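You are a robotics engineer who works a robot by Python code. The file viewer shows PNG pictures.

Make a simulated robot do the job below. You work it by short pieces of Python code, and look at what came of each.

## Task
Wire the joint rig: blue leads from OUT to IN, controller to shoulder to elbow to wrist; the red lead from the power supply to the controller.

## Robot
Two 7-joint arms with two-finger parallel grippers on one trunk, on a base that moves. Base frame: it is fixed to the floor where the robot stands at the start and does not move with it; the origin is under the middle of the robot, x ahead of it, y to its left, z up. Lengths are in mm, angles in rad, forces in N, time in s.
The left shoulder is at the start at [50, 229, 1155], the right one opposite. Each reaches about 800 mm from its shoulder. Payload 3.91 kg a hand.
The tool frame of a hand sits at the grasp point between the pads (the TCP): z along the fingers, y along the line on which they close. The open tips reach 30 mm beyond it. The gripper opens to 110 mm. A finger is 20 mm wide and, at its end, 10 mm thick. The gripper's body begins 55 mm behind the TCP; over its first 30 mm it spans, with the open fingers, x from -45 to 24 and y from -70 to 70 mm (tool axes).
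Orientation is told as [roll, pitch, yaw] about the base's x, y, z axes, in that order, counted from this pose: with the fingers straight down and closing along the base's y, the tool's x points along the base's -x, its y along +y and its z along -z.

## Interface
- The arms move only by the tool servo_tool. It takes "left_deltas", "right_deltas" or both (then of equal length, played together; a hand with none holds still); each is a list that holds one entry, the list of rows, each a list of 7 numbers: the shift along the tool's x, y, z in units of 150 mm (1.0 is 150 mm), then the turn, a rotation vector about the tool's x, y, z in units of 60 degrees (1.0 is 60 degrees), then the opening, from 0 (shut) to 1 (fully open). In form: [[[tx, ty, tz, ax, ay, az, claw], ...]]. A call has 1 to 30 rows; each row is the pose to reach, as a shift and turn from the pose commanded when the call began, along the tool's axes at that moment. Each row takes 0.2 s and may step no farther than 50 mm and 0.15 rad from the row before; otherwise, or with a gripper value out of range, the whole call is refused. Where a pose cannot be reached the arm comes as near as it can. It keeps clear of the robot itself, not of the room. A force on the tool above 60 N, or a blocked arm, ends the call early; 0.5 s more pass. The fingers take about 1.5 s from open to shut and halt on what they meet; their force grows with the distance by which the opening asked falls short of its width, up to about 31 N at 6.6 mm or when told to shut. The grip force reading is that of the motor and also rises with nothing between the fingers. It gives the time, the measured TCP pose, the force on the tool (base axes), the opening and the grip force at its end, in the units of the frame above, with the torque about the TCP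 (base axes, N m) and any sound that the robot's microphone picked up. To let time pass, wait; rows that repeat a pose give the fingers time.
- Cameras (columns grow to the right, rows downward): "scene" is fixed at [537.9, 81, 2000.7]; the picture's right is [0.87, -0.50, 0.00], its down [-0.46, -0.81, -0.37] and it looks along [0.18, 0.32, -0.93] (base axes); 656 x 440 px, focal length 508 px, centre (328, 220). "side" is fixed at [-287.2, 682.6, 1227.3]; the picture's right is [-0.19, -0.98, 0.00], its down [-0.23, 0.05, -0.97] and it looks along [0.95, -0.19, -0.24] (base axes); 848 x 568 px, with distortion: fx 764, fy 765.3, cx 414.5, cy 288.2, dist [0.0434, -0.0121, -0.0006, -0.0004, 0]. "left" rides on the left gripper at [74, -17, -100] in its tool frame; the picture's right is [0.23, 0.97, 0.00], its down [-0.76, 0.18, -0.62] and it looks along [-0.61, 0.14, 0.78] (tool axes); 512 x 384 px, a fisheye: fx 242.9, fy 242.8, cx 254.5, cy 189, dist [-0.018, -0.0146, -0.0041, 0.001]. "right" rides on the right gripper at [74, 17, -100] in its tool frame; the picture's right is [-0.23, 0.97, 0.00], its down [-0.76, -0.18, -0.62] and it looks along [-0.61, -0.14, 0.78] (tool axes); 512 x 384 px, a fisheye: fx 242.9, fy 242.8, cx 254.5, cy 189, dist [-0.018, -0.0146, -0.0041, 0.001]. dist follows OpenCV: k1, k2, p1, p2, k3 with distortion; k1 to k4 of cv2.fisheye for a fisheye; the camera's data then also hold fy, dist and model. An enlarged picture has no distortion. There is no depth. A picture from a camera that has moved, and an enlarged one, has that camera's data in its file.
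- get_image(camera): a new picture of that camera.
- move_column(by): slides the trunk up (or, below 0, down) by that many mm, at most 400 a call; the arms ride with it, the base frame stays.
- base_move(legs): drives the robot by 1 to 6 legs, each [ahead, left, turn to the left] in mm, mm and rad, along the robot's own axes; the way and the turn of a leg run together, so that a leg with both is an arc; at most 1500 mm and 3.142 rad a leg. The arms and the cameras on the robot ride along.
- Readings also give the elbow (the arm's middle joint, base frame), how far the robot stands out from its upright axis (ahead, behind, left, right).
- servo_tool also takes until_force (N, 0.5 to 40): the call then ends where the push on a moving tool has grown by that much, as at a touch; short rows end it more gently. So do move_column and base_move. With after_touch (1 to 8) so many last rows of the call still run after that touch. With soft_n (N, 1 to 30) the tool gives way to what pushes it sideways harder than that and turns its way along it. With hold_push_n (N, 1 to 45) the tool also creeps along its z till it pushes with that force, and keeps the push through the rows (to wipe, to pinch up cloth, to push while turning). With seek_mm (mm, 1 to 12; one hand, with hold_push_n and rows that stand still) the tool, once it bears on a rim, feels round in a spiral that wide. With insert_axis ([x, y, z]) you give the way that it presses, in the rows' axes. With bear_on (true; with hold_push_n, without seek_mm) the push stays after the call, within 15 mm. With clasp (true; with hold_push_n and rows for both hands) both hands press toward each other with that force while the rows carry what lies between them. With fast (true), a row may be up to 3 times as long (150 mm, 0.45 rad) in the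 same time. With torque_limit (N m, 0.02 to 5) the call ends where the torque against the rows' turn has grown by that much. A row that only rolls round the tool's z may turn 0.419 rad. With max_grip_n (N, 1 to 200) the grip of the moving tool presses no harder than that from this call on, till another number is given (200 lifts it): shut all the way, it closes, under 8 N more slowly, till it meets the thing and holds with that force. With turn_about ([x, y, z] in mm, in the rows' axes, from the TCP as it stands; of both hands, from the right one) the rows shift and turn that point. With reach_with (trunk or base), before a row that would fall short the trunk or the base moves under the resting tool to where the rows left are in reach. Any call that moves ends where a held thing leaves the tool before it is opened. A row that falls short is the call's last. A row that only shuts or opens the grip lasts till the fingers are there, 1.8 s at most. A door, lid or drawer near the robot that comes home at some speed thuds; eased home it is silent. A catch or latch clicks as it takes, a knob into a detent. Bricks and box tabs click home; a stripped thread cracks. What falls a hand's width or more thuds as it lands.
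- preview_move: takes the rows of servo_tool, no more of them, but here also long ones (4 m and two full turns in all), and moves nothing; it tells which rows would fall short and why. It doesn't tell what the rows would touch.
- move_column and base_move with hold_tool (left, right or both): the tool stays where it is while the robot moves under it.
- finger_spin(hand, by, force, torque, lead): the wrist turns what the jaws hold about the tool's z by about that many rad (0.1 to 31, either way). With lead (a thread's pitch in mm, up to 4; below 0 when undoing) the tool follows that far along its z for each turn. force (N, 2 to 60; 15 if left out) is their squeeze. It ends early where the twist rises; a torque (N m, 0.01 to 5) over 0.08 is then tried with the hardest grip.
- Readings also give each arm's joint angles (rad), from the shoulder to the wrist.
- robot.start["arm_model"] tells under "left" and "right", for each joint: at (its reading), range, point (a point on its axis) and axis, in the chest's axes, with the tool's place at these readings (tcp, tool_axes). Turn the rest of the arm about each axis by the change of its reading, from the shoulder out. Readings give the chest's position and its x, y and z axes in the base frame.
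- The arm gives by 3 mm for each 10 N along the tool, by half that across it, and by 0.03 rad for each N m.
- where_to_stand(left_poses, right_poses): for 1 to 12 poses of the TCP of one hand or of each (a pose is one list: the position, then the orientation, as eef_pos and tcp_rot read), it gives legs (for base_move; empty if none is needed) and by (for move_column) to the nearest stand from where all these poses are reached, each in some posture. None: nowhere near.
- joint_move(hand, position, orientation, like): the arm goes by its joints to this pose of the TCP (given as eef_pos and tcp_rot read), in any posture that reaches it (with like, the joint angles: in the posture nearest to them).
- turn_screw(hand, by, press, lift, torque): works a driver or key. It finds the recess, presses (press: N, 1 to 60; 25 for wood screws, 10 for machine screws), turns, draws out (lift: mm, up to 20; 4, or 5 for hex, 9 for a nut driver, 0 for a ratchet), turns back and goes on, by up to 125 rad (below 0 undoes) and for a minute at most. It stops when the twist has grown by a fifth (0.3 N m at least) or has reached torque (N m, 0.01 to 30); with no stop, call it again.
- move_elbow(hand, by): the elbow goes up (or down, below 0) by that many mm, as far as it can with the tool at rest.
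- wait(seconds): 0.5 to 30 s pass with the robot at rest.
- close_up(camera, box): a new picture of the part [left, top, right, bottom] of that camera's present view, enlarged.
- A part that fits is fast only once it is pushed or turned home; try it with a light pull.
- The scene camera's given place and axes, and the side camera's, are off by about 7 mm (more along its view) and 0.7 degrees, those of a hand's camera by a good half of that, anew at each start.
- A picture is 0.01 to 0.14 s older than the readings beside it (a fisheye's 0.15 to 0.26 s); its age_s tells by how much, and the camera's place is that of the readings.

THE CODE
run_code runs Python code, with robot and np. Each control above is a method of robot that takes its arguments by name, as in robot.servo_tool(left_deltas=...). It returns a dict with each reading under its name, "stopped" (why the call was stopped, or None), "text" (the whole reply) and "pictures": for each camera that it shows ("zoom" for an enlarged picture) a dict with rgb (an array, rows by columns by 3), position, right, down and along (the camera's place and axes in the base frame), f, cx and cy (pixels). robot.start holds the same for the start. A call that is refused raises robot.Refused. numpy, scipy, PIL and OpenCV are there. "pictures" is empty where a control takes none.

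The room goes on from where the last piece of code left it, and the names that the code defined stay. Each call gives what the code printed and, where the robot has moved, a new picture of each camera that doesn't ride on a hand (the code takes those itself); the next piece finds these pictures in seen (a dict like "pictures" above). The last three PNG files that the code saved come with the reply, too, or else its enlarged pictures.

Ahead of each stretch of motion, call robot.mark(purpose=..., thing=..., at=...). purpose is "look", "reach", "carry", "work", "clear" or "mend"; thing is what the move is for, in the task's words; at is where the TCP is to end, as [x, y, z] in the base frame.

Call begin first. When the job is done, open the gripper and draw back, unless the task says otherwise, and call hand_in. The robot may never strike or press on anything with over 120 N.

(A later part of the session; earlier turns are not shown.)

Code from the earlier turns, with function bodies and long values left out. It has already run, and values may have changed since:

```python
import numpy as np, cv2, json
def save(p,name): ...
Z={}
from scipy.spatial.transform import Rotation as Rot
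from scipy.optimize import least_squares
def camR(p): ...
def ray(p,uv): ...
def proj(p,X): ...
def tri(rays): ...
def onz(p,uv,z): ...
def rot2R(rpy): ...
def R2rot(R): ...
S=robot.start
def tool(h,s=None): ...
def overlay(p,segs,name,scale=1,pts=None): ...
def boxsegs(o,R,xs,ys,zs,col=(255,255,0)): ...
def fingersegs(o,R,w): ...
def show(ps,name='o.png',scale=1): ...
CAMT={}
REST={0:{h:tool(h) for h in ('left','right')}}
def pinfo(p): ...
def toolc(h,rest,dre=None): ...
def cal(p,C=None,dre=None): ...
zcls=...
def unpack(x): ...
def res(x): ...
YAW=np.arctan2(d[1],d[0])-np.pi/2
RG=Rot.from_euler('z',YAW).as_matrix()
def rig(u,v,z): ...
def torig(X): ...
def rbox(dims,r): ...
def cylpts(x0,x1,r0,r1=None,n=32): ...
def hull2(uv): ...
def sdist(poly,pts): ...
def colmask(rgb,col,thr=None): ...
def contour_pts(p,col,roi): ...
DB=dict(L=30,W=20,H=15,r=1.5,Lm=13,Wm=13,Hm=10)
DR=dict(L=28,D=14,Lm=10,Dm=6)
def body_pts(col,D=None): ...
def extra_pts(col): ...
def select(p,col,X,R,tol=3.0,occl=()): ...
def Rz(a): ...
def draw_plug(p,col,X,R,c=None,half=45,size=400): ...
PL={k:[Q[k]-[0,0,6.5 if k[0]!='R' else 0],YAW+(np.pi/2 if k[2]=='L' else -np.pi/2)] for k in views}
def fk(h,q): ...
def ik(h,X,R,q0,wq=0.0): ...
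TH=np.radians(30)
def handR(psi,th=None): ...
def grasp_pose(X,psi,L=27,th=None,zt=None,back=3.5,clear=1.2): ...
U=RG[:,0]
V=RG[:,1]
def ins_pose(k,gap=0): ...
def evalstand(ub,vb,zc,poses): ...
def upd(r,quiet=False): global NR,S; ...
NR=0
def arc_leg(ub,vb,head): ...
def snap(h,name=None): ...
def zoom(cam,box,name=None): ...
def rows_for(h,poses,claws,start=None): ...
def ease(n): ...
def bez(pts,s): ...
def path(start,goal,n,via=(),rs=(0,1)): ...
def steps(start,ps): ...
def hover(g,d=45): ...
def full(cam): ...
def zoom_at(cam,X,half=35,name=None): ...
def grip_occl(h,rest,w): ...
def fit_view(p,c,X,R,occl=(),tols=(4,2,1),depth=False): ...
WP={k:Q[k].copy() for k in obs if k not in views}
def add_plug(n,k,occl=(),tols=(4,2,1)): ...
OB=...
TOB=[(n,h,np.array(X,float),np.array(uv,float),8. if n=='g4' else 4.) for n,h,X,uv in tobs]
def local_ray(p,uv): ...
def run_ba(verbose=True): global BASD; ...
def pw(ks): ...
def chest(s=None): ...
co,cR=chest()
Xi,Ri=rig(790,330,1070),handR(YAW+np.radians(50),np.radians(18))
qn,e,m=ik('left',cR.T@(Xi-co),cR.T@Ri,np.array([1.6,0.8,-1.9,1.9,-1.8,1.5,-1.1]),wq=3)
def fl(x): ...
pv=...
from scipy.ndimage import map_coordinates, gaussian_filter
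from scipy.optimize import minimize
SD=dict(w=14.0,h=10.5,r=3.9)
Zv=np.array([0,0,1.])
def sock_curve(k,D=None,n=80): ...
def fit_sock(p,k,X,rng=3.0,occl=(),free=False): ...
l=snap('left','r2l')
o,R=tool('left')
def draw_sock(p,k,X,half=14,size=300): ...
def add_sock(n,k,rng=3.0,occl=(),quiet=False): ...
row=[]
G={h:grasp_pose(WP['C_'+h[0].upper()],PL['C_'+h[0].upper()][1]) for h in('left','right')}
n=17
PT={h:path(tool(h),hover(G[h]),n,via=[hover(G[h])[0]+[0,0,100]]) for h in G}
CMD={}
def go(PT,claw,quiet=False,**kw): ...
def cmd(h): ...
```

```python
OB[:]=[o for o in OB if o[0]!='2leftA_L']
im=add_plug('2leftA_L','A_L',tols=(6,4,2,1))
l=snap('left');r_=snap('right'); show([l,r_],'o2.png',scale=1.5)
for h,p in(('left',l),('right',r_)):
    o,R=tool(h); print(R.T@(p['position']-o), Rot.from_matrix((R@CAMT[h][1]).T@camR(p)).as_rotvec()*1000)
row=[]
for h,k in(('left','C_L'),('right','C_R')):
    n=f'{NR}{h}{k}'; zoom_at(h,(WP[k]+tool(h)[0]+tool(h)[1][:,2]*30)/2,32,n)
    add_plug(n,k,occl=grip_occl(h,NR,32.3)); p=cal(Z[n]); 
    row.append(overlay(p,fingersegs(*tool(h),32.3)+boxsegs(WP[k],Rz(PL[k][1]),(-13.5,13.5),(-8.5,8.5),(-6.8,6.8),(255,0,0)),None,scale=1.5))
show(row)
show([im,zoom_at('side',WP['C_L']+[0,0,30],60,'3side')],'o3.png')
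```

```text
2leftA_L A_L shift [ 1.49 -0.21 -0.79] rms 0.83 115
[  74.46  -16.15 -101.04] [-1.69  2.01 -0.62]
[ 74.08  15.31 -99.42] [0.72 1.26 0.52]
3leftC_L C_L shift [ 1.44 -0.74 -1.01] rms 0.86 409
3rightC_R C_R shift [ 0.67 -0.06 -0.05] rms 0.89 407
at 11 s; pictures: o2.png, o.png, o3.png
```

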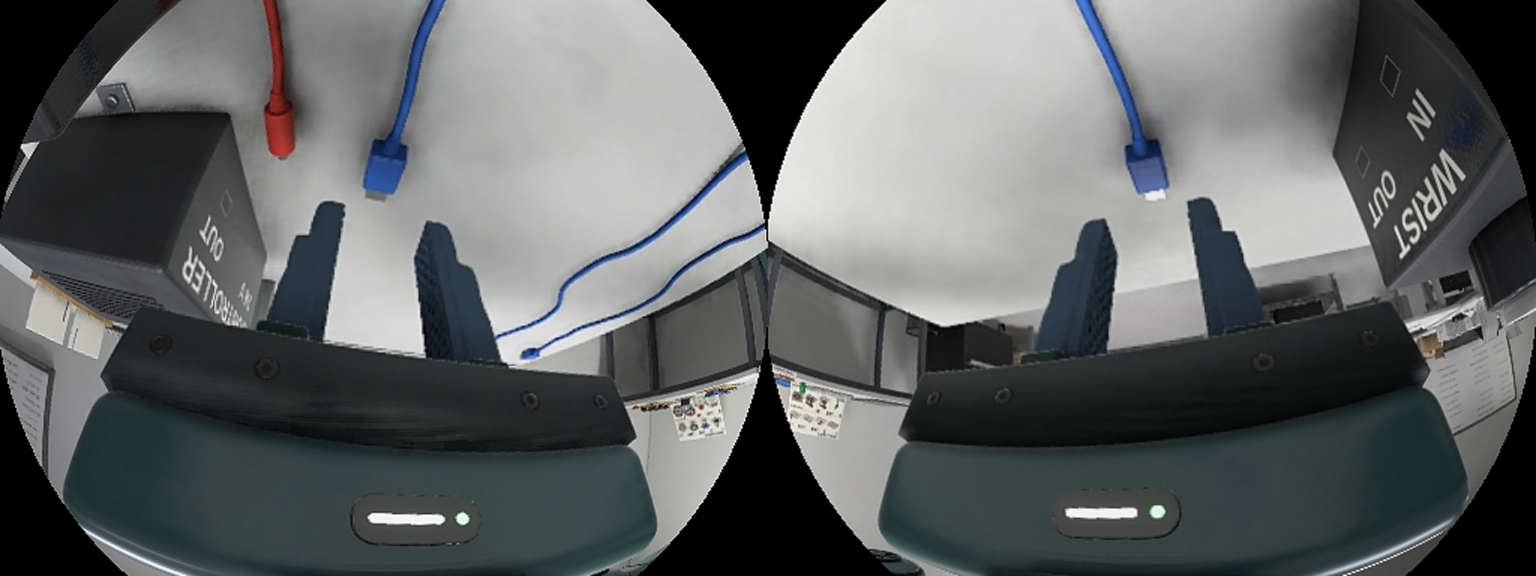

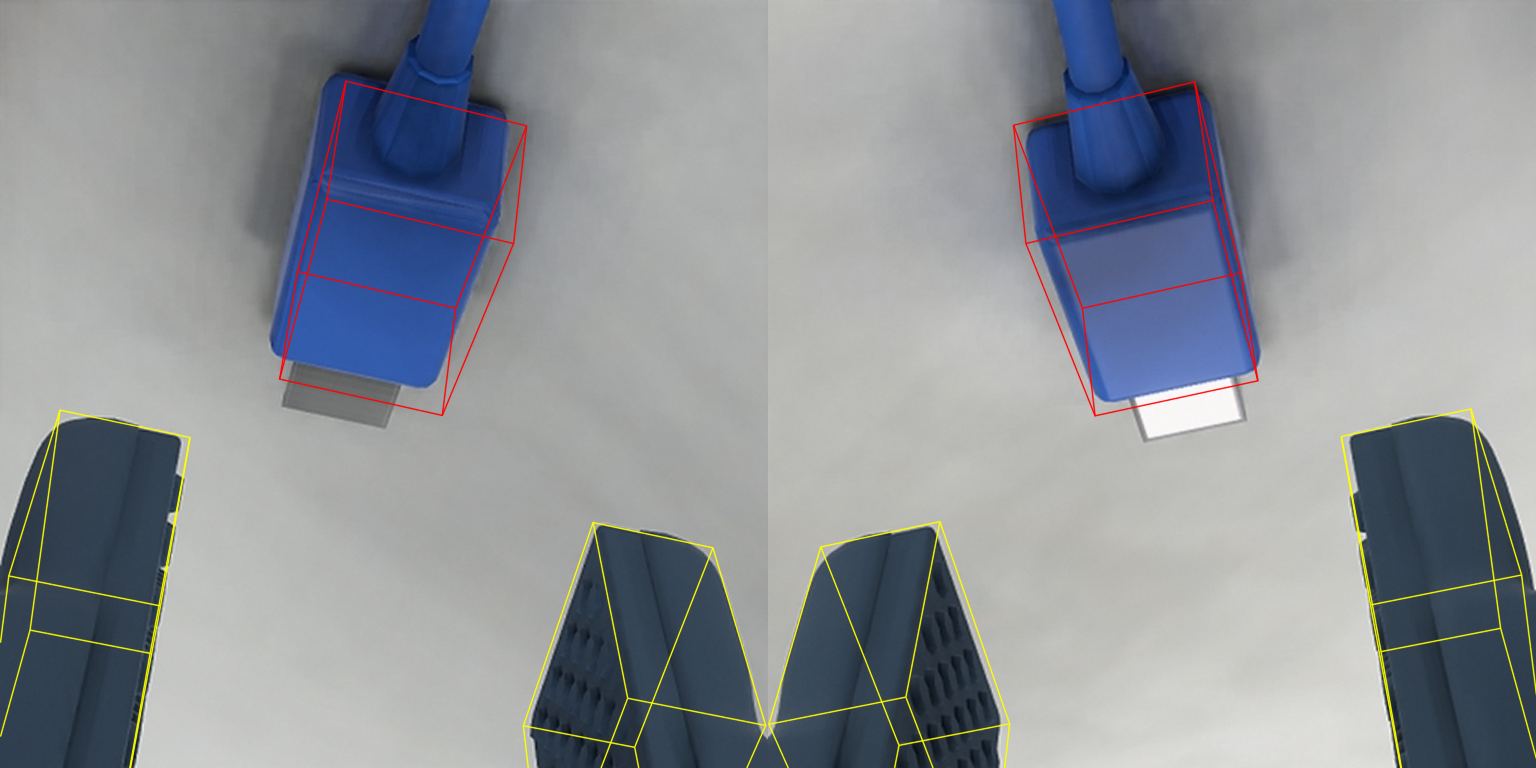

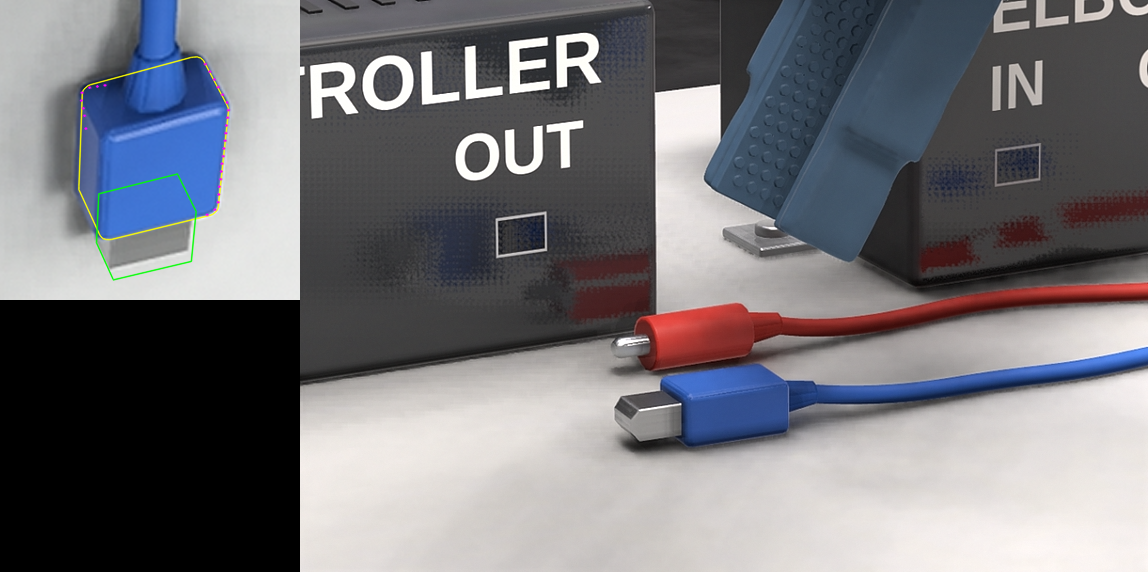

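```python
RAW={k:dict(v) for k,v in REST.items()}
def fuse(p):
    h=p['cam']
    if h not in('left','right'): return
    k=p['rest']; RAW.setdefault(k,dict(REST[k])); o,R=RAW[k][h]
    U_,_,V_=np.linalg.svd(camR(p)); R2=U_@V_@CAMT[h][1].T; o2=p['position']-R2@CAMT[h][0]
    Rm=Rot.from_rotvec(Rot.from_matrix(R2@R.T).as_rotvec()/2).as_matrix()@R
    REST[k][h]=((o+o2)/2,Rm)
for p in Z.values(): fuse(p)
_zoom0=zoom
def zoom(cam,box,name=None):
    p=_zoom0(cam,box,name); fuse(p); return p
row=[]
for h,k in(('left','cout'),('right','win'),('right','wout')):
    n=f'{NR}{h}{k}'; zoom_at(h,WP[k],20,n); row.append(add_sock(n,k,rng=6))
n=f'{NR}leftR_L'; zoom_at('left',WP['R_L'],30,n); row.append(add_plug(n,'R_L'))
TOB+=[('3side','left',np.array([-10,-16.15,30]),np.array([404,184.]),3.),('3side','left',np.array([10,26.15,30]),np.array([553,264.]),4.),('3side','left',np.array([-10,16.15,30]),np.array([475,226.]),3.)]
TOB+=[('3leftC_L','left',np.array([10,-16.3,30]),np.array([184,436.])/1.5,2.),('3leftC_L','left',np.array([10,16.3,30]),np.array([598,524.])/1.5,2.),('3leftC_L','left',np.array([-10,16.3,30]),np.array([529,725.])/1.5,3.),
 ('3rightC_R','right',np.array([10,-16.3,30]),np.array([935-768,525.])/1.5,2.),('3rightC_R','right',np.array([10,16.3,30]),np.array([1348-768,436.])/1.5,2.),('3rightC_R','right',np.array([-10,-16.3,30]),np.array([1003-768,724.])/1.5,3.)]
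run_ba(); pw(['C_L','C_R','R_L','cout','sin','win','ps','wout','el_bl'])
show(row)
for h,k in(('left','C_L'),('right','C_R')):
    p=cal(Z[f'{NR}{h}{k}']); pts=select(p,'blue',WP[k],Rz(PL[k][1]),1.5,grip_occl(h,NR,32.3))
    s=least_squares(lambda x:sdist(hull2(proj(p,x[:3]+body_pts('blue')@Rz(x[3]).T)),pts),np.r_[WP[k],PL[k][1]],loss='soft_l1',x_scale=[1,1,1,.05])
    print(k,torig(s.x[:3]),np.degrees(s.x[3]-YAW),np.sqrt((s.fun**2).mean()), 'tool corr',torig(toolc(h,NR)[0]),'cmd',torig(CMD[h][0]))
```

```text
3leftcout cout shift [-0.    0.39 -1.09] score 6.5 1.0
3rightwin win shift [-0.   -3.7  -3.23] score 4.6 1.0
3rightwout wout shift [ 0.   -4.18 -3.34] score 6.3 1.0
3leftR_L R_L shift [ 0.49 -0.57 -0.42] rms 1.74 399
scene [-10.49   1.92   3.4    6.76  10.02   2.66] sd [2.89 2.38 1.78 2.5  1.99 0.98]
side [-6.91  5.27 -1.06  0.19  2.08 -3.44] sd [1.19 1.14 0.86 0.74 0.98 0.57]
left [ 0.04  0.25 -0.21  5.32 -1.79  2.82] sd [0.27 0.26 0.4  1.33 1.17 1.  ]
right [ 0.29 -0.14  0.03 -3.84 -1.9  -0.75] sd [0.3  0.26 0.44 1.87 1.14 1.09]
(0, 'right') [ 0.07 -0.16 -0.16 -0.53  0.46 -0.75]
(1, 'left') [ 0.4   1.23 -0.13  1.01 -0.74  0.4 ]
(1, 'right') [ 0.53  0.42  0.05  0.4  -0.49  0.22]
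(2, 'left') [-0.34 -1.38 -0.16 -0.81  0.79  0.06]
(3, 'left') [-0.04 -0.47 -0.01 -0.05  0.21 -0.51]
(3, 'right') [-0.08  0.62  0.82 -0.15  0.01  0.38]
ba rms 0.76 worst [('3side', 'tool', np.float64(3.2)), ('3side', 'tool', np.float64(2.8)), ('3rightC_R', 'tool', np.float64(1.7)), ('f_left0', 'tool', np.float64(1.5))]
C_L [918.31 247.24 856.97] [0.4  0.43 0.45]
C_R [ 892.24 -303.75  856.97] [0.53 0.68 0.45]
R_L [971.94 229.38 857.09] [0.44 0.48 0.45]
cout [998.63 265.45 881.73] [0.43 0.49 0.45]
sin [998.22 -61.43 881.71] [0.51 0.52 0.46]
win [ 997.94 -241.52  881.73] [0.61 0.6  0.46]
ps [999.15 519.98 881.72] [0.52 0.7  0.46]
wout [ 997.82 -297.12  881.7 ] [0.67 0.69 0.46]
el_bl [1001.46  148.34  850.37] [1.39 0.88 0.87]
C_L [918.6  245.8  857.99] 87.58239143629083 0.8499275648052665 tool corr [916.19 219.42 928.71] cmd [916.76 220.47 929.36]
C_R [ 892.97 -300.3   859.76] -92.93804599550174 0.7611887106363915 tool corr [ 893.11 -274.07  928.42] cmd [ 893.88 -274.59  929.36]
at 11 s; pictures: o.png
```

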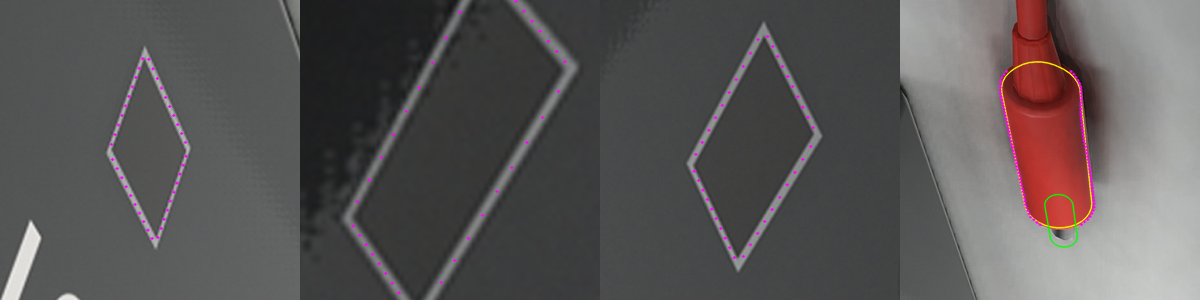

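```python
ZT=850.1; DB.update(W=17.2,H=14.0); DR.update(D=13.7)
def tocmd(h,pose):
    "commanded pose that should bring the true tool to pose"
    (oc,Rc),(ot,Rt)=cmd(h),toolc(h,NR)
    return pose[0]+(oc-ot),pose[1]@Rt.T@Rc
G={h:grasp_pose(WP['C_'+h[0].upper()],PL['C_'+h[0].upper()][1],clear=1.4) for h in('left','right')}
Gc={h:tocmd(h,G[h]) for h in G}
PT={h:path(cmd(h),Gc[h],5,via=[Gc[h][0]+[0,0,20]])+[Gc[h]]*2 for h in G}
for h in G: print(torig(G[h][0]),torig(Gc[h][0]),steps(cmd(h),PT[h]))
r=go(PT,[.29]*6+[0])
l=zoom_at('left',WP['C_L'],32,'4l'); r_=zoom_at('right',WP['C_R'],32,'4r'); show([l,r_],scale=1.5)
zoom_at('side',WP['C_L']+[0,0,10],60,'4side'); show([Z['4side']],'o2.png')
```

```text
[917.71 233.59 882.48] [918.28 234.65 883.14] (np.float64(12.7), 0.002)
[ 892.8  -290.1   882.48] [ 893.57 -290.63  883.42] (np.float64(12.8), 0.001)
t 12.8 stopped: None
left rig [918.73 233.74 881.4 ] deg [  0.17 -29.85  87.29] F [-0.35 -0.1   0.3 ] T [-0.    0.03  0.  ] w 16.8 30.9 q [ 1.52  0.07 -1.91  0.9  -1.76  1.64 -0.76]
right rig [ 891.95 -290.25  883.4 ] deg [  0.17 -30.19 -92.51] F [-0.64 -0.75  0.2 ] T [0.02 0.04 0.03] w 16.6 30.7 q [ 1.46  0.74 -1.73  1.24 -2.02  1.61 -0.96]
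   left_mean force [-0.27, 0.11, 0.11]
   right_mean force [-0.13, 0.11, -0.1]
   left joints allow a turn about the tool's z of [2.094, -3.84]
   right joints allow a turn about the tool's z of [4.363, -2.094]
at 13 s; pictures: scene, side, o.png, o2.png
```

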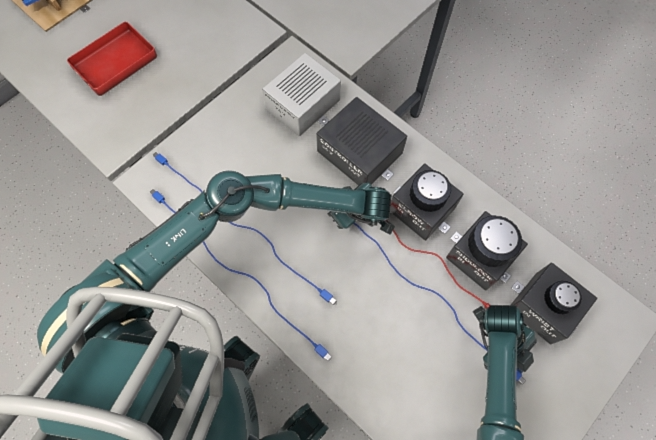

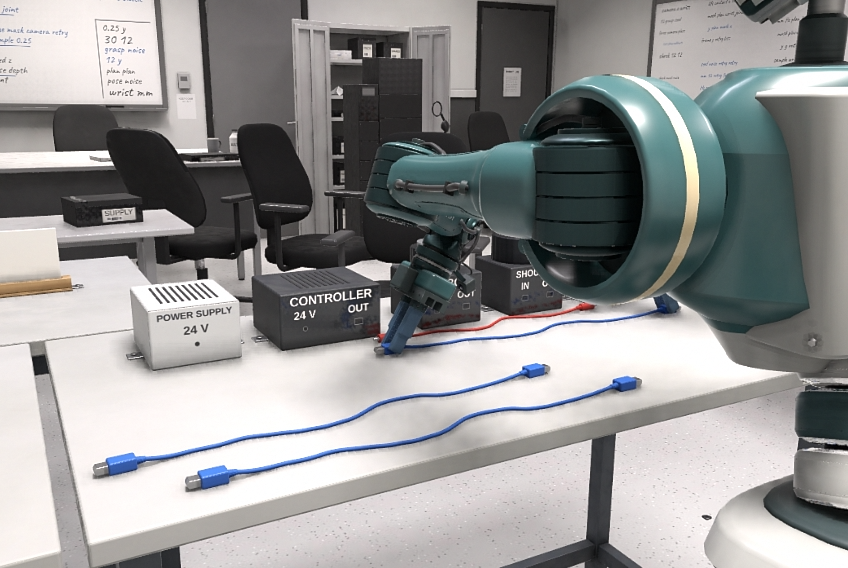

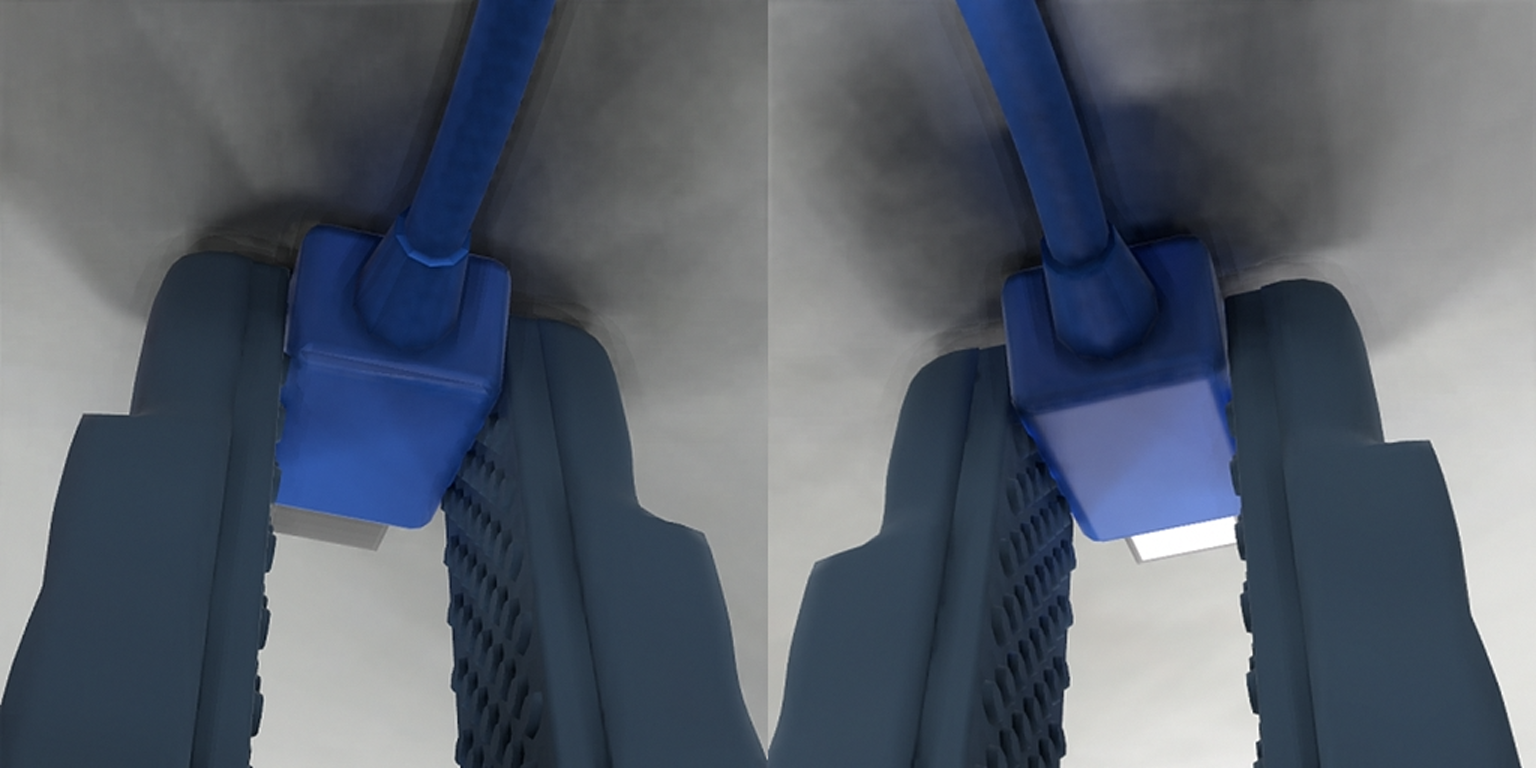

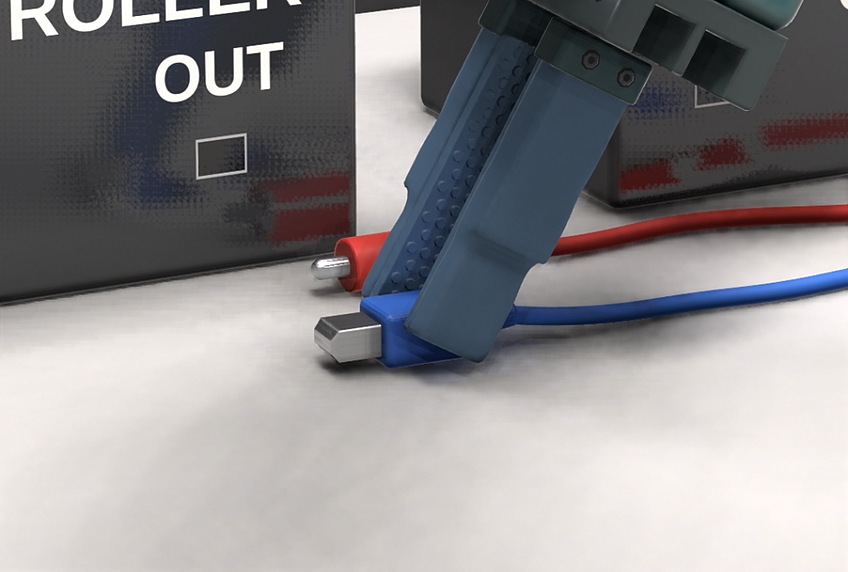

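```python
INH={}
def Ry(a): return Rot.from_euler('y',a).as_matrix()
def fit_inhand(h,p,c='blue',on_table=True,th=None,prior=None,verbose=True):
    p=cal(p); o,R=toolc(h,NR); w=S[h+'_grip_width']
    th=TH if th is None else th
    Rp0=handR(0,th).T   # level plug in the tool frame
    Hh=DB['H']/2 if c=='blue' else DR['D']/2; L=DB['L'] if c=='blue' else DR['L']
    if prior is None:
        X0=Rp0@np.array([30*np.sin(th)+10*np.cos(th)+3.5-L/2,0,-(1.4+30*np.cos(th)+10*np.sin(th)-Hh)])
        if on_table:
            f=R@Rp0[:,0]; Rp0=Rp0@Ry(np.arcsin(f[2]))
    else: X0,Rp0=prior
    def pose(x): return X0+Rp0@x[:3],Rp0@Rot.from_rotvec(x[3:6]).as_matrix()
    x=np.zeros(6); B=body_pts(c)
    fin=[o+np.array([[a,b,z] for a in(-10.3,10.3) for b in(s*(w/2+.25),s*(w/2+11)) for z in(-55,30.3)])@R.T for s in(-1,1)]
    for tol in(2.5,1.5,0.8):
        Xt,Rt=pose(x); Xw,Rw=o+R@Xt,R@Rt
        pts=select(p,c,Xw,Rw,tol,())
        # keep the rear face's outline and the top's far edge: those the fingers do not hide
        rear=hull2(proj(p,Xw+B[B[:,0]<-L/2+2.5]@Rw.T)); mmpx=np.linalg.norm(Xw-p['position'])/p['f']
        k=(sdist(rear,pts)<1.0*tol/mmpx)
        k2=np.ones(len(pts),bool)
        for E in fin: k2&=sdist(hull2(proj(p,E)),pts)>0.4/mmpx
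        pts=pts[k|k2]
        # far top edge (next to the metal) is part of the outline too
        H=hull2(proj(p,Xw+B@Rw.T)); call=contour_pts(p,c,H); far=hull2(proj(p,Xw+B[(B[:,0]>L/2-2.5)&(B[:,2]>(Hh-2.5 if c=='blue' else 2))]@Rw.T))
        kk=(np.abs(sdist(H,call))<tol/mmpx)&(sdist(far,call)<tol/mmpx)
        for E in fin: kk&=sdist(hull2(proj(p,E)),call)>0.6/mmpx
        pts=np.unique(np.r_[pts,call[kk]],axis=0); wgt=mmpx/0.15/np.sqrt(max(len(pts),1)/12)
        def r(x):
            Xt,Rt=pose(x); Xw=o+R@Xt
            pr=[x[1]/0.3,x[3]/0.01,x[5]/0.01,x[4]/(0.008 if on_table else 0.04)]
            pr+=[(Xw[2]-ZT-Hh)/0.4,x[0]/3] if on_table else [x[2]/0.4,x[0]/0.4]
            return np.r_[sdist(hull2(proj(p,Xw+B@(R@Rt).T)),pts)*wgt,pr]
        s=least_squares(r,x,x_scale=[1,1,1,.03,.03,.03],loss='soft_l1'); x=s.x
    Xt,Rt=pose(x)
    if verbose: print(h,'in hand d',x[:3],'deg',np.degrees(x[3:]),'n',len(pts),'rms mm',(np.sqrt((s.fun[:-6]**2).mean())/wgt*mmpx).round(2),'rig',torig(o+R@Xt))
    return (Xt,Rt),draw_plug(p,c,o+R@Xt,R@Rt,pts,half=22,size=600)
ims=[]
for h,n in(('left','4l'),('right','4r')):
    INH[h],im=fit_inhand(h,Z[n]); ims.append(im)
o,R=toolc('left',NR); ims.append(draw_plug(cal(Z['4side']),'blue',o+R@INH['left'][0],R@INH['left'][1],half=35,size=600))
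show(ims)
def ins_tool(h,k,gap,c='blue'):
    D=DB if c=='blue' else DR; Xt,Rt=INH[h]
    Xp=WP[k]-U*(gap+D['Lm']+D['L']/2); R=RG@Rt.T
    return Xp-R@Xt,R
for h,k in(('left','cout'),('right','sin')): print(torig(ins_tool(h,k,20)[0]),np.degrees(R2rot(RG.T@ins_tool(h,k,20)[1])),torig(toolc(h,NR)[0]-cmd(h)[0]))
```

```text
left in hand d [-1.13  0.47  0.55] deg [-0.11  0.86  3.56] n 321 rms mm 0.16 rig [918.45 246.34 856.4 ]
right in hand d [-1.9  -0.19 -0.67] deg [2.25 0.88 0.32] n 293 rms mm 0.28 rig [ 891.5  -302.1   857.08]
[938.76 265.72 906.39] [  0.16 -30.78  -3.64] [ 0.12 -0.81 -1.89]
[939.01 -60.16 907.52] [ -2.62 -30.99   1.02] [-1.42  0.33 -0.32]
at 13 s; pictures: o.png
```

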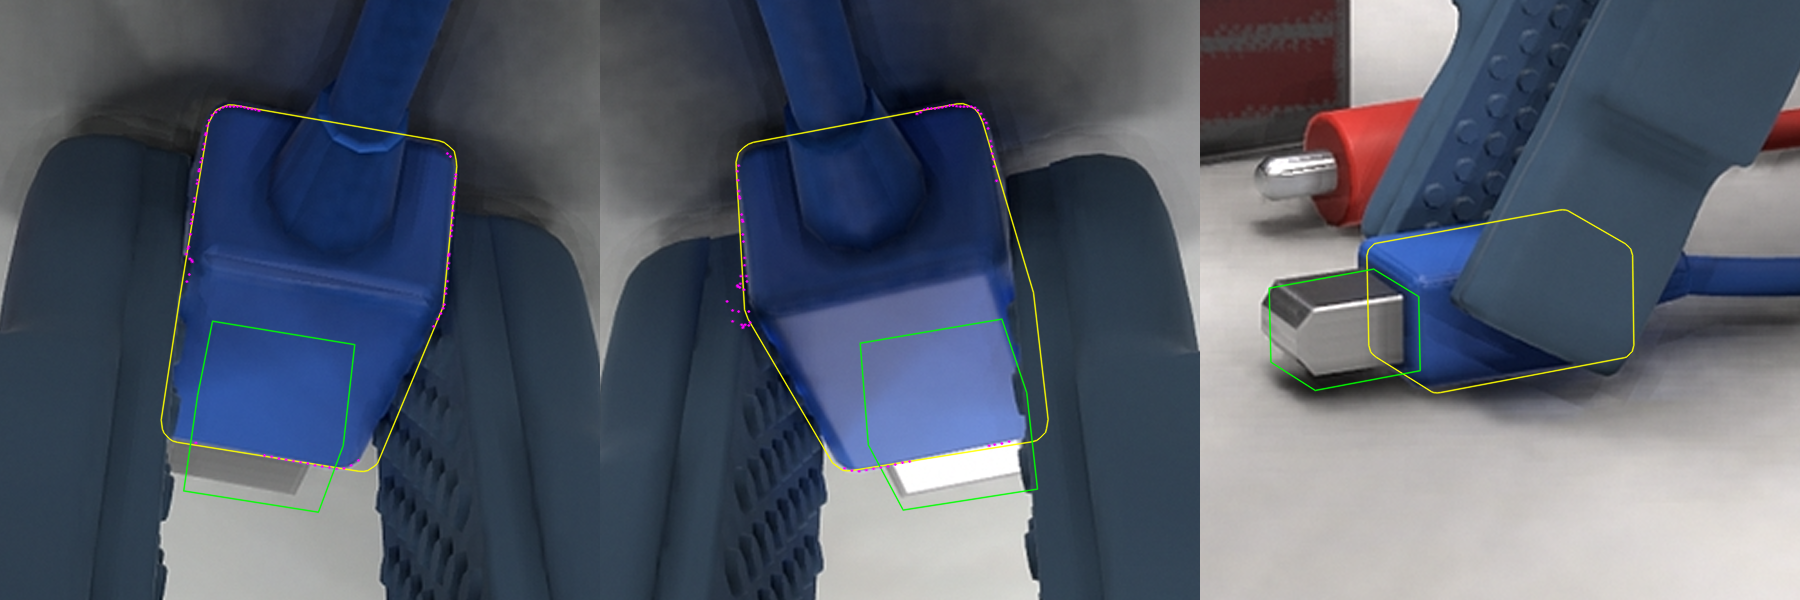

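```python
p=cal(Z['d_p1'])
for k,pp in(('A_L',[(548,345),(551,389),(537,323),(610,335)]),('B_L',[(59,274),(63,316),(50,252),(121,263)])):
    Xc,Rc=WP[k],Rz(PL[k][1])
    def r(x):
        a,w,h,zc,yc=x; pts=np.array([[a,yc+w/2,zc+h/2],[a,yc+w/2,zc-h/2],[a,yc-w/2,zc+h/2],[13.5,yc+w/2,zc+h/2]])
        return np.r_[(proj(p,Xc+pts@Rc.T)-pp).ravel(),yc*3]
    s=least_squares(r,[25,12,8,0,0]); print(k,s.x,s.fun)
    # tip
    o,d=ray(p,(528,344) if k=='A_L' else (41,268)); ol,dl=Rc.T@(o-Xc),Rc.T@d
    for y in(-4,-3.5,-3): print(' tip',ol+dl*(y-ol[1])/dl[1])
show([cv2.resize(Z['d_p1']['rgb'][250:410,510:780],None,fx=4,fy=4,interpolation=cv2.INTER_CUBIC)])
```

```text
A_L [25.16  9.82  8.59 -0.69 -0.39] [ 0.69  1.57  0.77 -0.06 -0.83  1.25  2.34 -2.98 -1.18]
 tip [27.21 -4.    0.65]
 tip [27.31 -3.5   0.91]
 tip [27.4  -3.    1.17]
B_L [24.96 10.82  8.5  -0.57 -0.22] [ 0.54  1.2   0.76 -0.08 -0.86  0.88  1.91 -2.24 -0.65]
 tip [26.95 -4.    1.69]
 tip [27.02 -3.5   1.92]
 tip [27.08 -3.    2.15]
at 13 s; pictures: o.png
```

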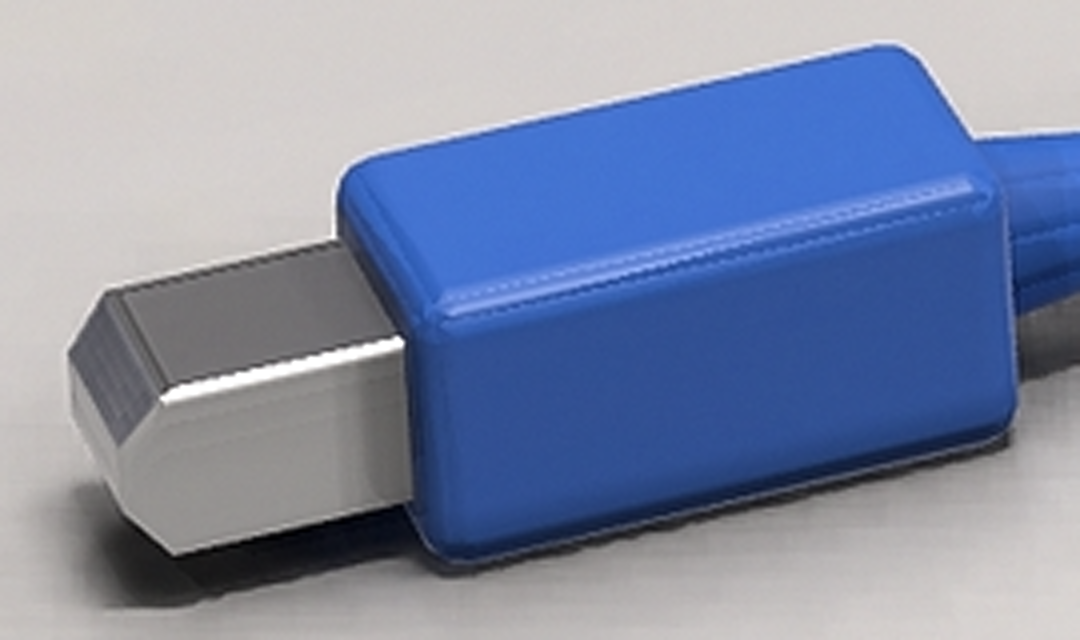

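```python
DB.update(Lm=14.3,Wm=12.0,Hm=8.2,Lc=11.6)
def metal_pts(c):
    if c=='blue':
        a=DB['L']/2; return np.array([[x,s*(DB['Wm']/2-d),t*(DB['Hm']/2-d)] for x,d in((a,0),(a+DB['Lc'],0),(a+DB['Lm'],2.5)) for s in(-1,1) for t in(-1,1)])
    a=DR['L']/2; r=DR['Dm']/2
    return np.concatenate([cylpts(a,a+DR['Lm']-r+r*np.sin(t),r,max(r*np.cos(t),.05)) for t in np.linspace(0,np.pi/2,5)])
def resample(H,step):
    out=[];nn=[]; a=H;b=np.roll(H,-1,0); L=np.linalg.norm(b-a,axis=1); cs=np.r_[0,np.cumsum(L)]
    t=np.arange(0,cs[-1],step); i=np.searchsorted(cs,t,side='right')-1; e=(b-a)[i]/L[i,None]
    return a[i]+e*(t-cs[i])[:,None],np.c_[e[:,1],-e[:,0]]
def edge_pts(img,pts,nn,rng):
    t=np.arange(-rng,rng+.01,0.5); q=pts[:,None]+t[None,:,None]*nn[:,None]
    v=np.stack([map_coordinates(img[...,c],[q[...,1],q[...,0]],order=1,mode='nearest') for c in range(3)],-1)
    g=np.linalg.norm(v[:,2:]-v[:,:-2],axis=2)*np.exp(-0.5*(t[1:-1]/rng/1.0)**2); j=g.argmax(1); ok=(j>0)&(j<g.shape[1]-1)&(g.max(1)>0.08)
    return pts+t[1:-1][j,None]*nn,ok
def fit_inhand(h,p,c='blue',on_table=True,th=None,prior=None,verbose=True,tols=(1.6,0.9,0.5)):
    p=cal(p); o,R=toolc(h,p['rest']); w=S[h+'_grip_width']; th=TH if th is None else th
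    img=np.stack([gaussian_filter(np.sqrt(p['rgb'][...,i].astype(float)),0.9) for i in range(3)],-1)
    Rp0=handR(0,th).T; Hh=DB['H']/2 if c=='blue' else DR['D']/2; L=DB['L'] if c=='blue' else DR['L']
    if prior is None:
        X0=Rp0@np.array([30*np.sin(th)+10*np.cos(th)+3.5-L/2-.7,0,-(1.4+30*np.cos(th)+10*np.sin(th)-Hh)])
        if on_table: f=R@Rp0[:,0]; Rp0=Rp0@Ry(np.arcsin(f[2]))
    else: X0,Rp0=prior
    def pose(x): return X0+Rp0@x[:3],Rp0@Ry(x[3])
    x=np.zeros(4); B=body_pts(c); M=metal_pts(c)
    fin=[o+np.array([[a,b,z] for a in(-10.3,10.3) for b in(s*(w/2+.1),s*(w/2+11)) for z in(-55,30.3)])@R.T for s in(-1,1)]
    FH=[hull2(proj(p,E)) for E in fin]
    for tol in tols:
        Xt,Rt=pose(x); Xw,Rw=o+R@Xt,R@Rt; mmpx=np.linalg.norm(Xw-p['position'])/p['f']; pj=lambda E:hull2(proj(p,Xw+E@Rw.T))
        HB,HM,boot=pj(B),pj(M),pj(extra_pts(c)[0]); rear=pj(B[B[:,0]<-L/2+2.5])
        q,nn=resample(HB,0.35/mmpx); free=np.all([sdist(F,q)>0.5/mmpx for F in FH],0)
        k=(sdist(boot,q)>0.3/mmpx)&(free|(sdist(rear,q)<0.1/mmpx))
        qb,ok=edge_pts(img,q[k],nn[k],tol/mmpx); qb=qb[ok]
        q,nn=resample(HM,0.35/mmpx); k=np.all([sdist(F,q)>0.5/mmpx for F in FH],0)&(sdist(HB,q)>0.6/mmpx)
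        qm=np.zeros((0,2))
        if k.sum(): qm,ok=edge_pts(img,q[k],nn[k],tol/mmpx); qm=qm[ok]
        wgt=mmpx/0.12/np.sqrt(max(len(qb)+len(qm),1)/15)
        def r(x):
            Xt,Rt=pose(x); Xw=o+R@Xt; Rw=R@Rt
            pr=[x[1]/0.3,x[3]/(0.006 if on_table else 0.04)]
            pr+=[(Xw[2]-ZT-Hh)/0.5,x[0]/3] if on_table else [x[2]/0.4,x[0]/0.4]
            return np.r_[sdist(hull2(proj(p,Xw+B@Rw.T)),qb)*wgt,sdist(hull2(proj(p,Xw+M@Rw.T)),qm)*wgt,pr]
        s=least_squares(r,x,x_scale=[1,1,1,.03],loss='soft_l1',f_scale=0.7); x=s.x
    Xt,Rt=pose(x)
    if verbose: print(h,'in hand d',x[:3],'pitch deg',np.degrees(x[3]).round(2),'n',len(qb),len(qm),'rms mm',(np.sqrt((s.fun[:-4]**2).mean())/wgt*mmpx).round(2),'rig',torig(o+R@Xt))
    return (Xt,Rt),draw_plug(p,c,o+R@Xt,R@Rt,np.repeat(np.r_[qb,qm],4,0),half=22,size=600)
def draw_plug(p,col,X,R,c=None,half=45,size=400):
    im=p['rgb'].copy(); mmpx=np.linalg.norm(X-p['position'])/p['f']; uv=proj(p,X); s=size/(2*half/mmpx)
    M=np.array([[s,0,size/2-s*uv[0]],[0,s,size/2-s*uv[1]]]); im=cv2.warpAffine(im,M,(size,size),flags=cv2.INTER_CUBIC)
    T=lambda q:np.round((q*s+M[:,2])*16).astype(np.int32)
    for E,cc in((body_pts(col),(255,255,0)),(metal_pts(col),(0,255,0))): cv2.polylines(im,[T(hull2(proj(p,X+E@R.T)))],True,cc,1,cv2.LINE_AA,4)
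    if c is not None:
        for q in c[::4]: cv2.circle(im,tuple(int(t) for t in T(q)),12,(255,0,255),-1,cv2.LINE_AA,4)
    return im
ims=[]
for h,n in(('left','4l'),('right','4r')):
    INH[h],im=fit_inhand(h,Z[n]); ims.append(im)
o,R=toolc('left',NR); ims.append(draw_plug(cal(Z['4side']),'blue',o+R@INH['left'][0],R@INH['left'][1],half=35,size=600))
show(ims)
for h,k in(('left','cout'),('right','sin')): print(torig(ins_tool(h,k,20)[0]),np.degrees(R2rot(RG.T@ins_tool(h,k,20)[1])))
```

```text
left in hand d [-0.81 -0.23  0.64] pitch deg 1.07 n 93 29 rms mm 0.11 rig [919.13 245.94 856.5 ]
right in hand d [-1.88  0.16 -0.38] pitch deg 1.69 n 95 30 rms mm 0.1 rig [ 891.88 -301.44  857.37]
[938.25 265.68 906.25] [ -0.   -30.99   0.  ]
[938.53 -61.6  907.1 ] [  0.   -31.82  -0.  ]
at 13 s; pictures: o.png
```

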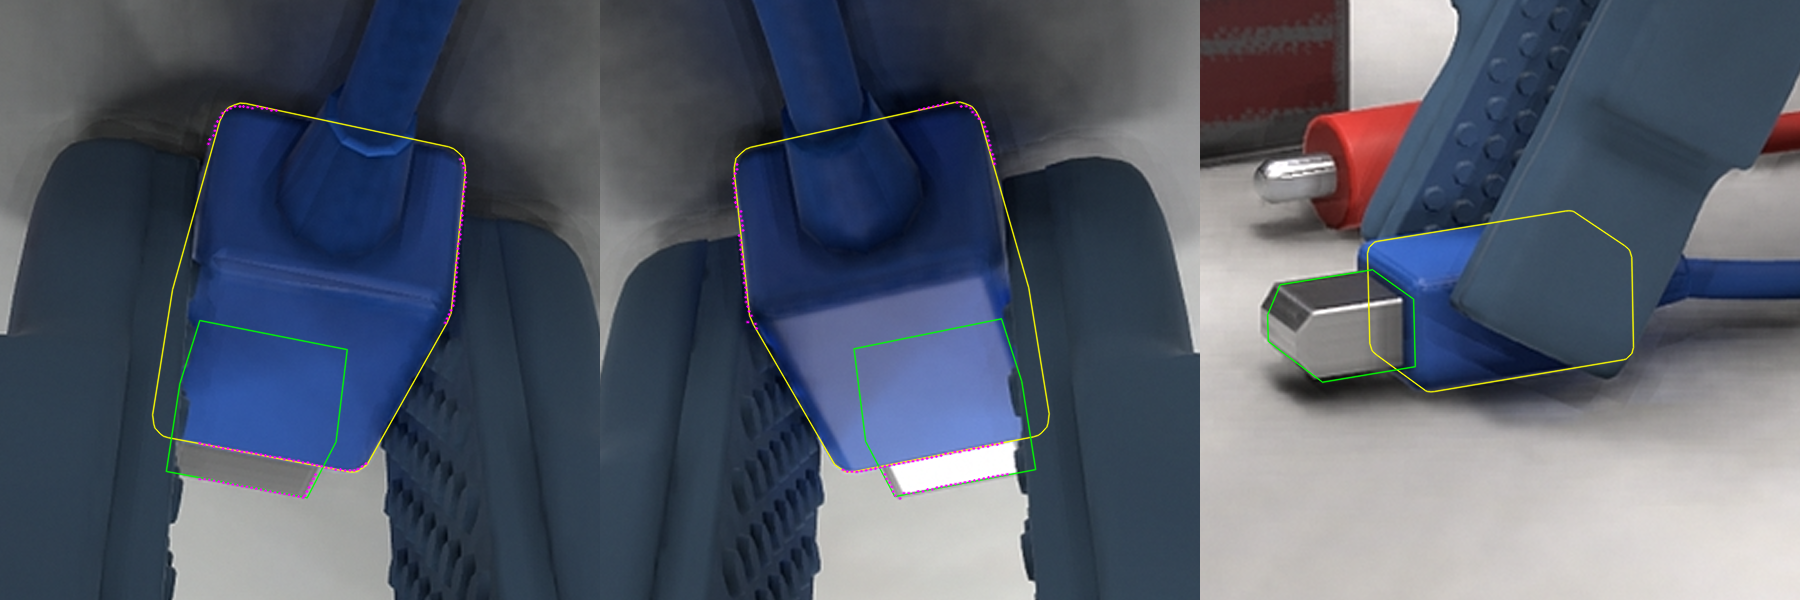

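```python
def tip_tool(h,c='blue'):
    D=DB if c=='blue' else DR; Xt,Rt=INH[h]; return Xt+Rt[:,0]*(D['L']/2+D['Lm'])
def ins_tool(h,k,gap,c='blue',th=None):
    Xt,Rt=INH[h]; Rf=RG@Rt.T; Rn=handR(YAW,th)
    R=Rot.from_rotvec(Rot.from_matrix(Rn@Rf.T).as_rotvec()*0.5).as_matrix()@Rf
    return WP[k]-U*gap-R@tip_tool(h,c),R
GI={'left':ins_tool('left','cout',20),'right':ins_tool('right','sin',20)}
SAG=np.array([0,0,1.0])
n=15
PT={}
for h in GI:
    a=cmd(h); b=(GI[h][0]+SAG,GI[h][1])
    PT[h]=path(a,b,n,via=[a[0]+[0,0,55],b[0]-U*35+[0,0,25]],rs=(0.06,0.92)); print(h,steps(a,PT[h]))
for i in range(n): print(torig(PT['left'][i][0]),torig(PT['right'][i][0]),np.degrees(R2rot(RG.T@PT['left'][i][1]))[2].round())
pv=robot.preview_move(**{h+'_deltas':[rows_for(h,PT[h],[0]*n,cmd(h))] for h in PT}); print(pv['text'])
if 'every row' in pv['text']:
    robot.mark(purpose='carry',thing='blue lead (controller OUT to shoulder IN)',at=fl(GI['left'][0]))
    r=go(PT,0)
    l=zoom_at('left',WP['cout']-U*25,32,'5l'); r_=zoom_at('right',WP['sin']-U*25,32,'5r'); show([l,r_],scale=1.5)
```

```text
left (np.float64(7.7), 0.156)
right (np.float64(30.5), 0.166)
[918.24 234.74 888.17] [ 893.61 -289.96  888.46] 87.0
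[918.04 235.19 894.96] [ 893.77 -286.64  895.26] 85.0
[917.61 236.25 902.51] [ 894.2  -278.82  902.84] 79.0
[916.95 238.1  909.91] [ 895.04 -265.18  910.29] 72.0
[916.17 240.78 916.38] [ 896.43 -245.37  916.83] 64.0
[915.48 244.2  921.35] [ 898.52 -220.15  921.89] 56.0
[915.17 248.11 924.51] [ 901.39 -191.23  925.16] 47.0
[915.53 252.21 925.77] [ 905.08 -161.    926.53] 38.0
[916.83 256.13 925.26] [ 909.55 -132.08  926.13] 29.0
[919.18 259.55 923.29] [ 914.67 -106.86  924.25] 21.0
[922.54 262.23 920.28] [920.21 -87.05 921.31] 13.0
[926.68 264.08 916.71] [925.85 -73.41 917.79] 6.0
[931.13 265.14 913.09] [931.16 -65.59 914.21] -0.0
[935.29 265.59 909.91] [935.69 -62.27 911.04] -0.0
[938.47 265.68 907.6 ] [938.93 -61.6  908.73] -0.0
every row is in reach
Traceback (most recent call last):
  File "code34", line 19, in <module>
    r=go(PT,0)
  File "code27", line 33, in go
    r=robot.servo_tool(**a,**kw)
Refused: row 6 steps farther than a row can; nothing moved
at 13 s; pictures: scene, side
```

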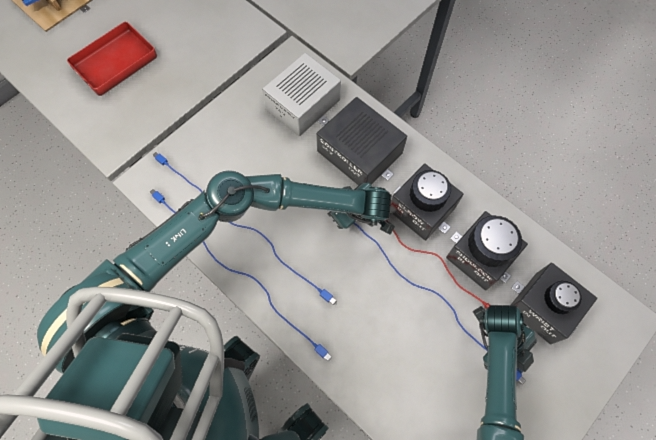

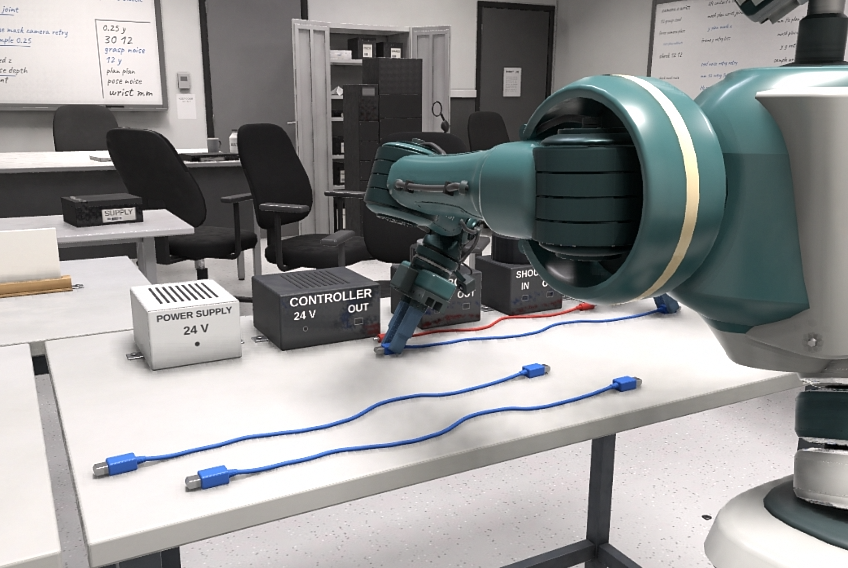

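```python
n=18
for h in GI:
    a=cmd(h); b=(GI[h][0]+SAG,GI[h][1])
    PT[h]=path(a,b,n,via=[a[0]+[0,0,55],b[0]-U*35+[0,0,25]],rs=(0.05,0.94)); print(h,steps(a,PT[h]))
robot.mark(purpose='carry',thing='blue lead (controller OUT to shoulder IN)',at=fl(GI['left'][0]))
r=go(PT,0)
l=zoom_at('left',WP['cout']-U*25,32,'5l'); r_=zoom_at('right',WP['sin']-U*25,32,'5r'); show([l,r_],scale=1.5)
```

```text
left (np.float64(6.5), 0.126)
right (np.float64(25.3), 0.133)
t 17.2 stopped: None
left rig [938.96 267.   906.8 ] deg [ -0.11 -30.54   0.25] F [-0.97  0.61  0.1 ] T [-0.02  0.02  0.02] w 16.7 31.5 q [ 1.67  0.57 -1.99  1.56 -2.    0.95 -1.93]
right rig [938.2  -62.37 909.1 ] deg [  0.23 -30.83  -0.26] F [-0.78  0.86 -0.8 ] T [-0.01 -0.03  0.02] w 16.6 30.9 q [ 1.51  0.62 -1.75  1.57 -2.12  1.08 -2.  ]
   left joints allow a turn about the tool's z of [1.222, -5.585]
   right joints allow a turn about the tool's z of [5.585, -1.047]
at 17 s; pictures: scene, side, o.png
```

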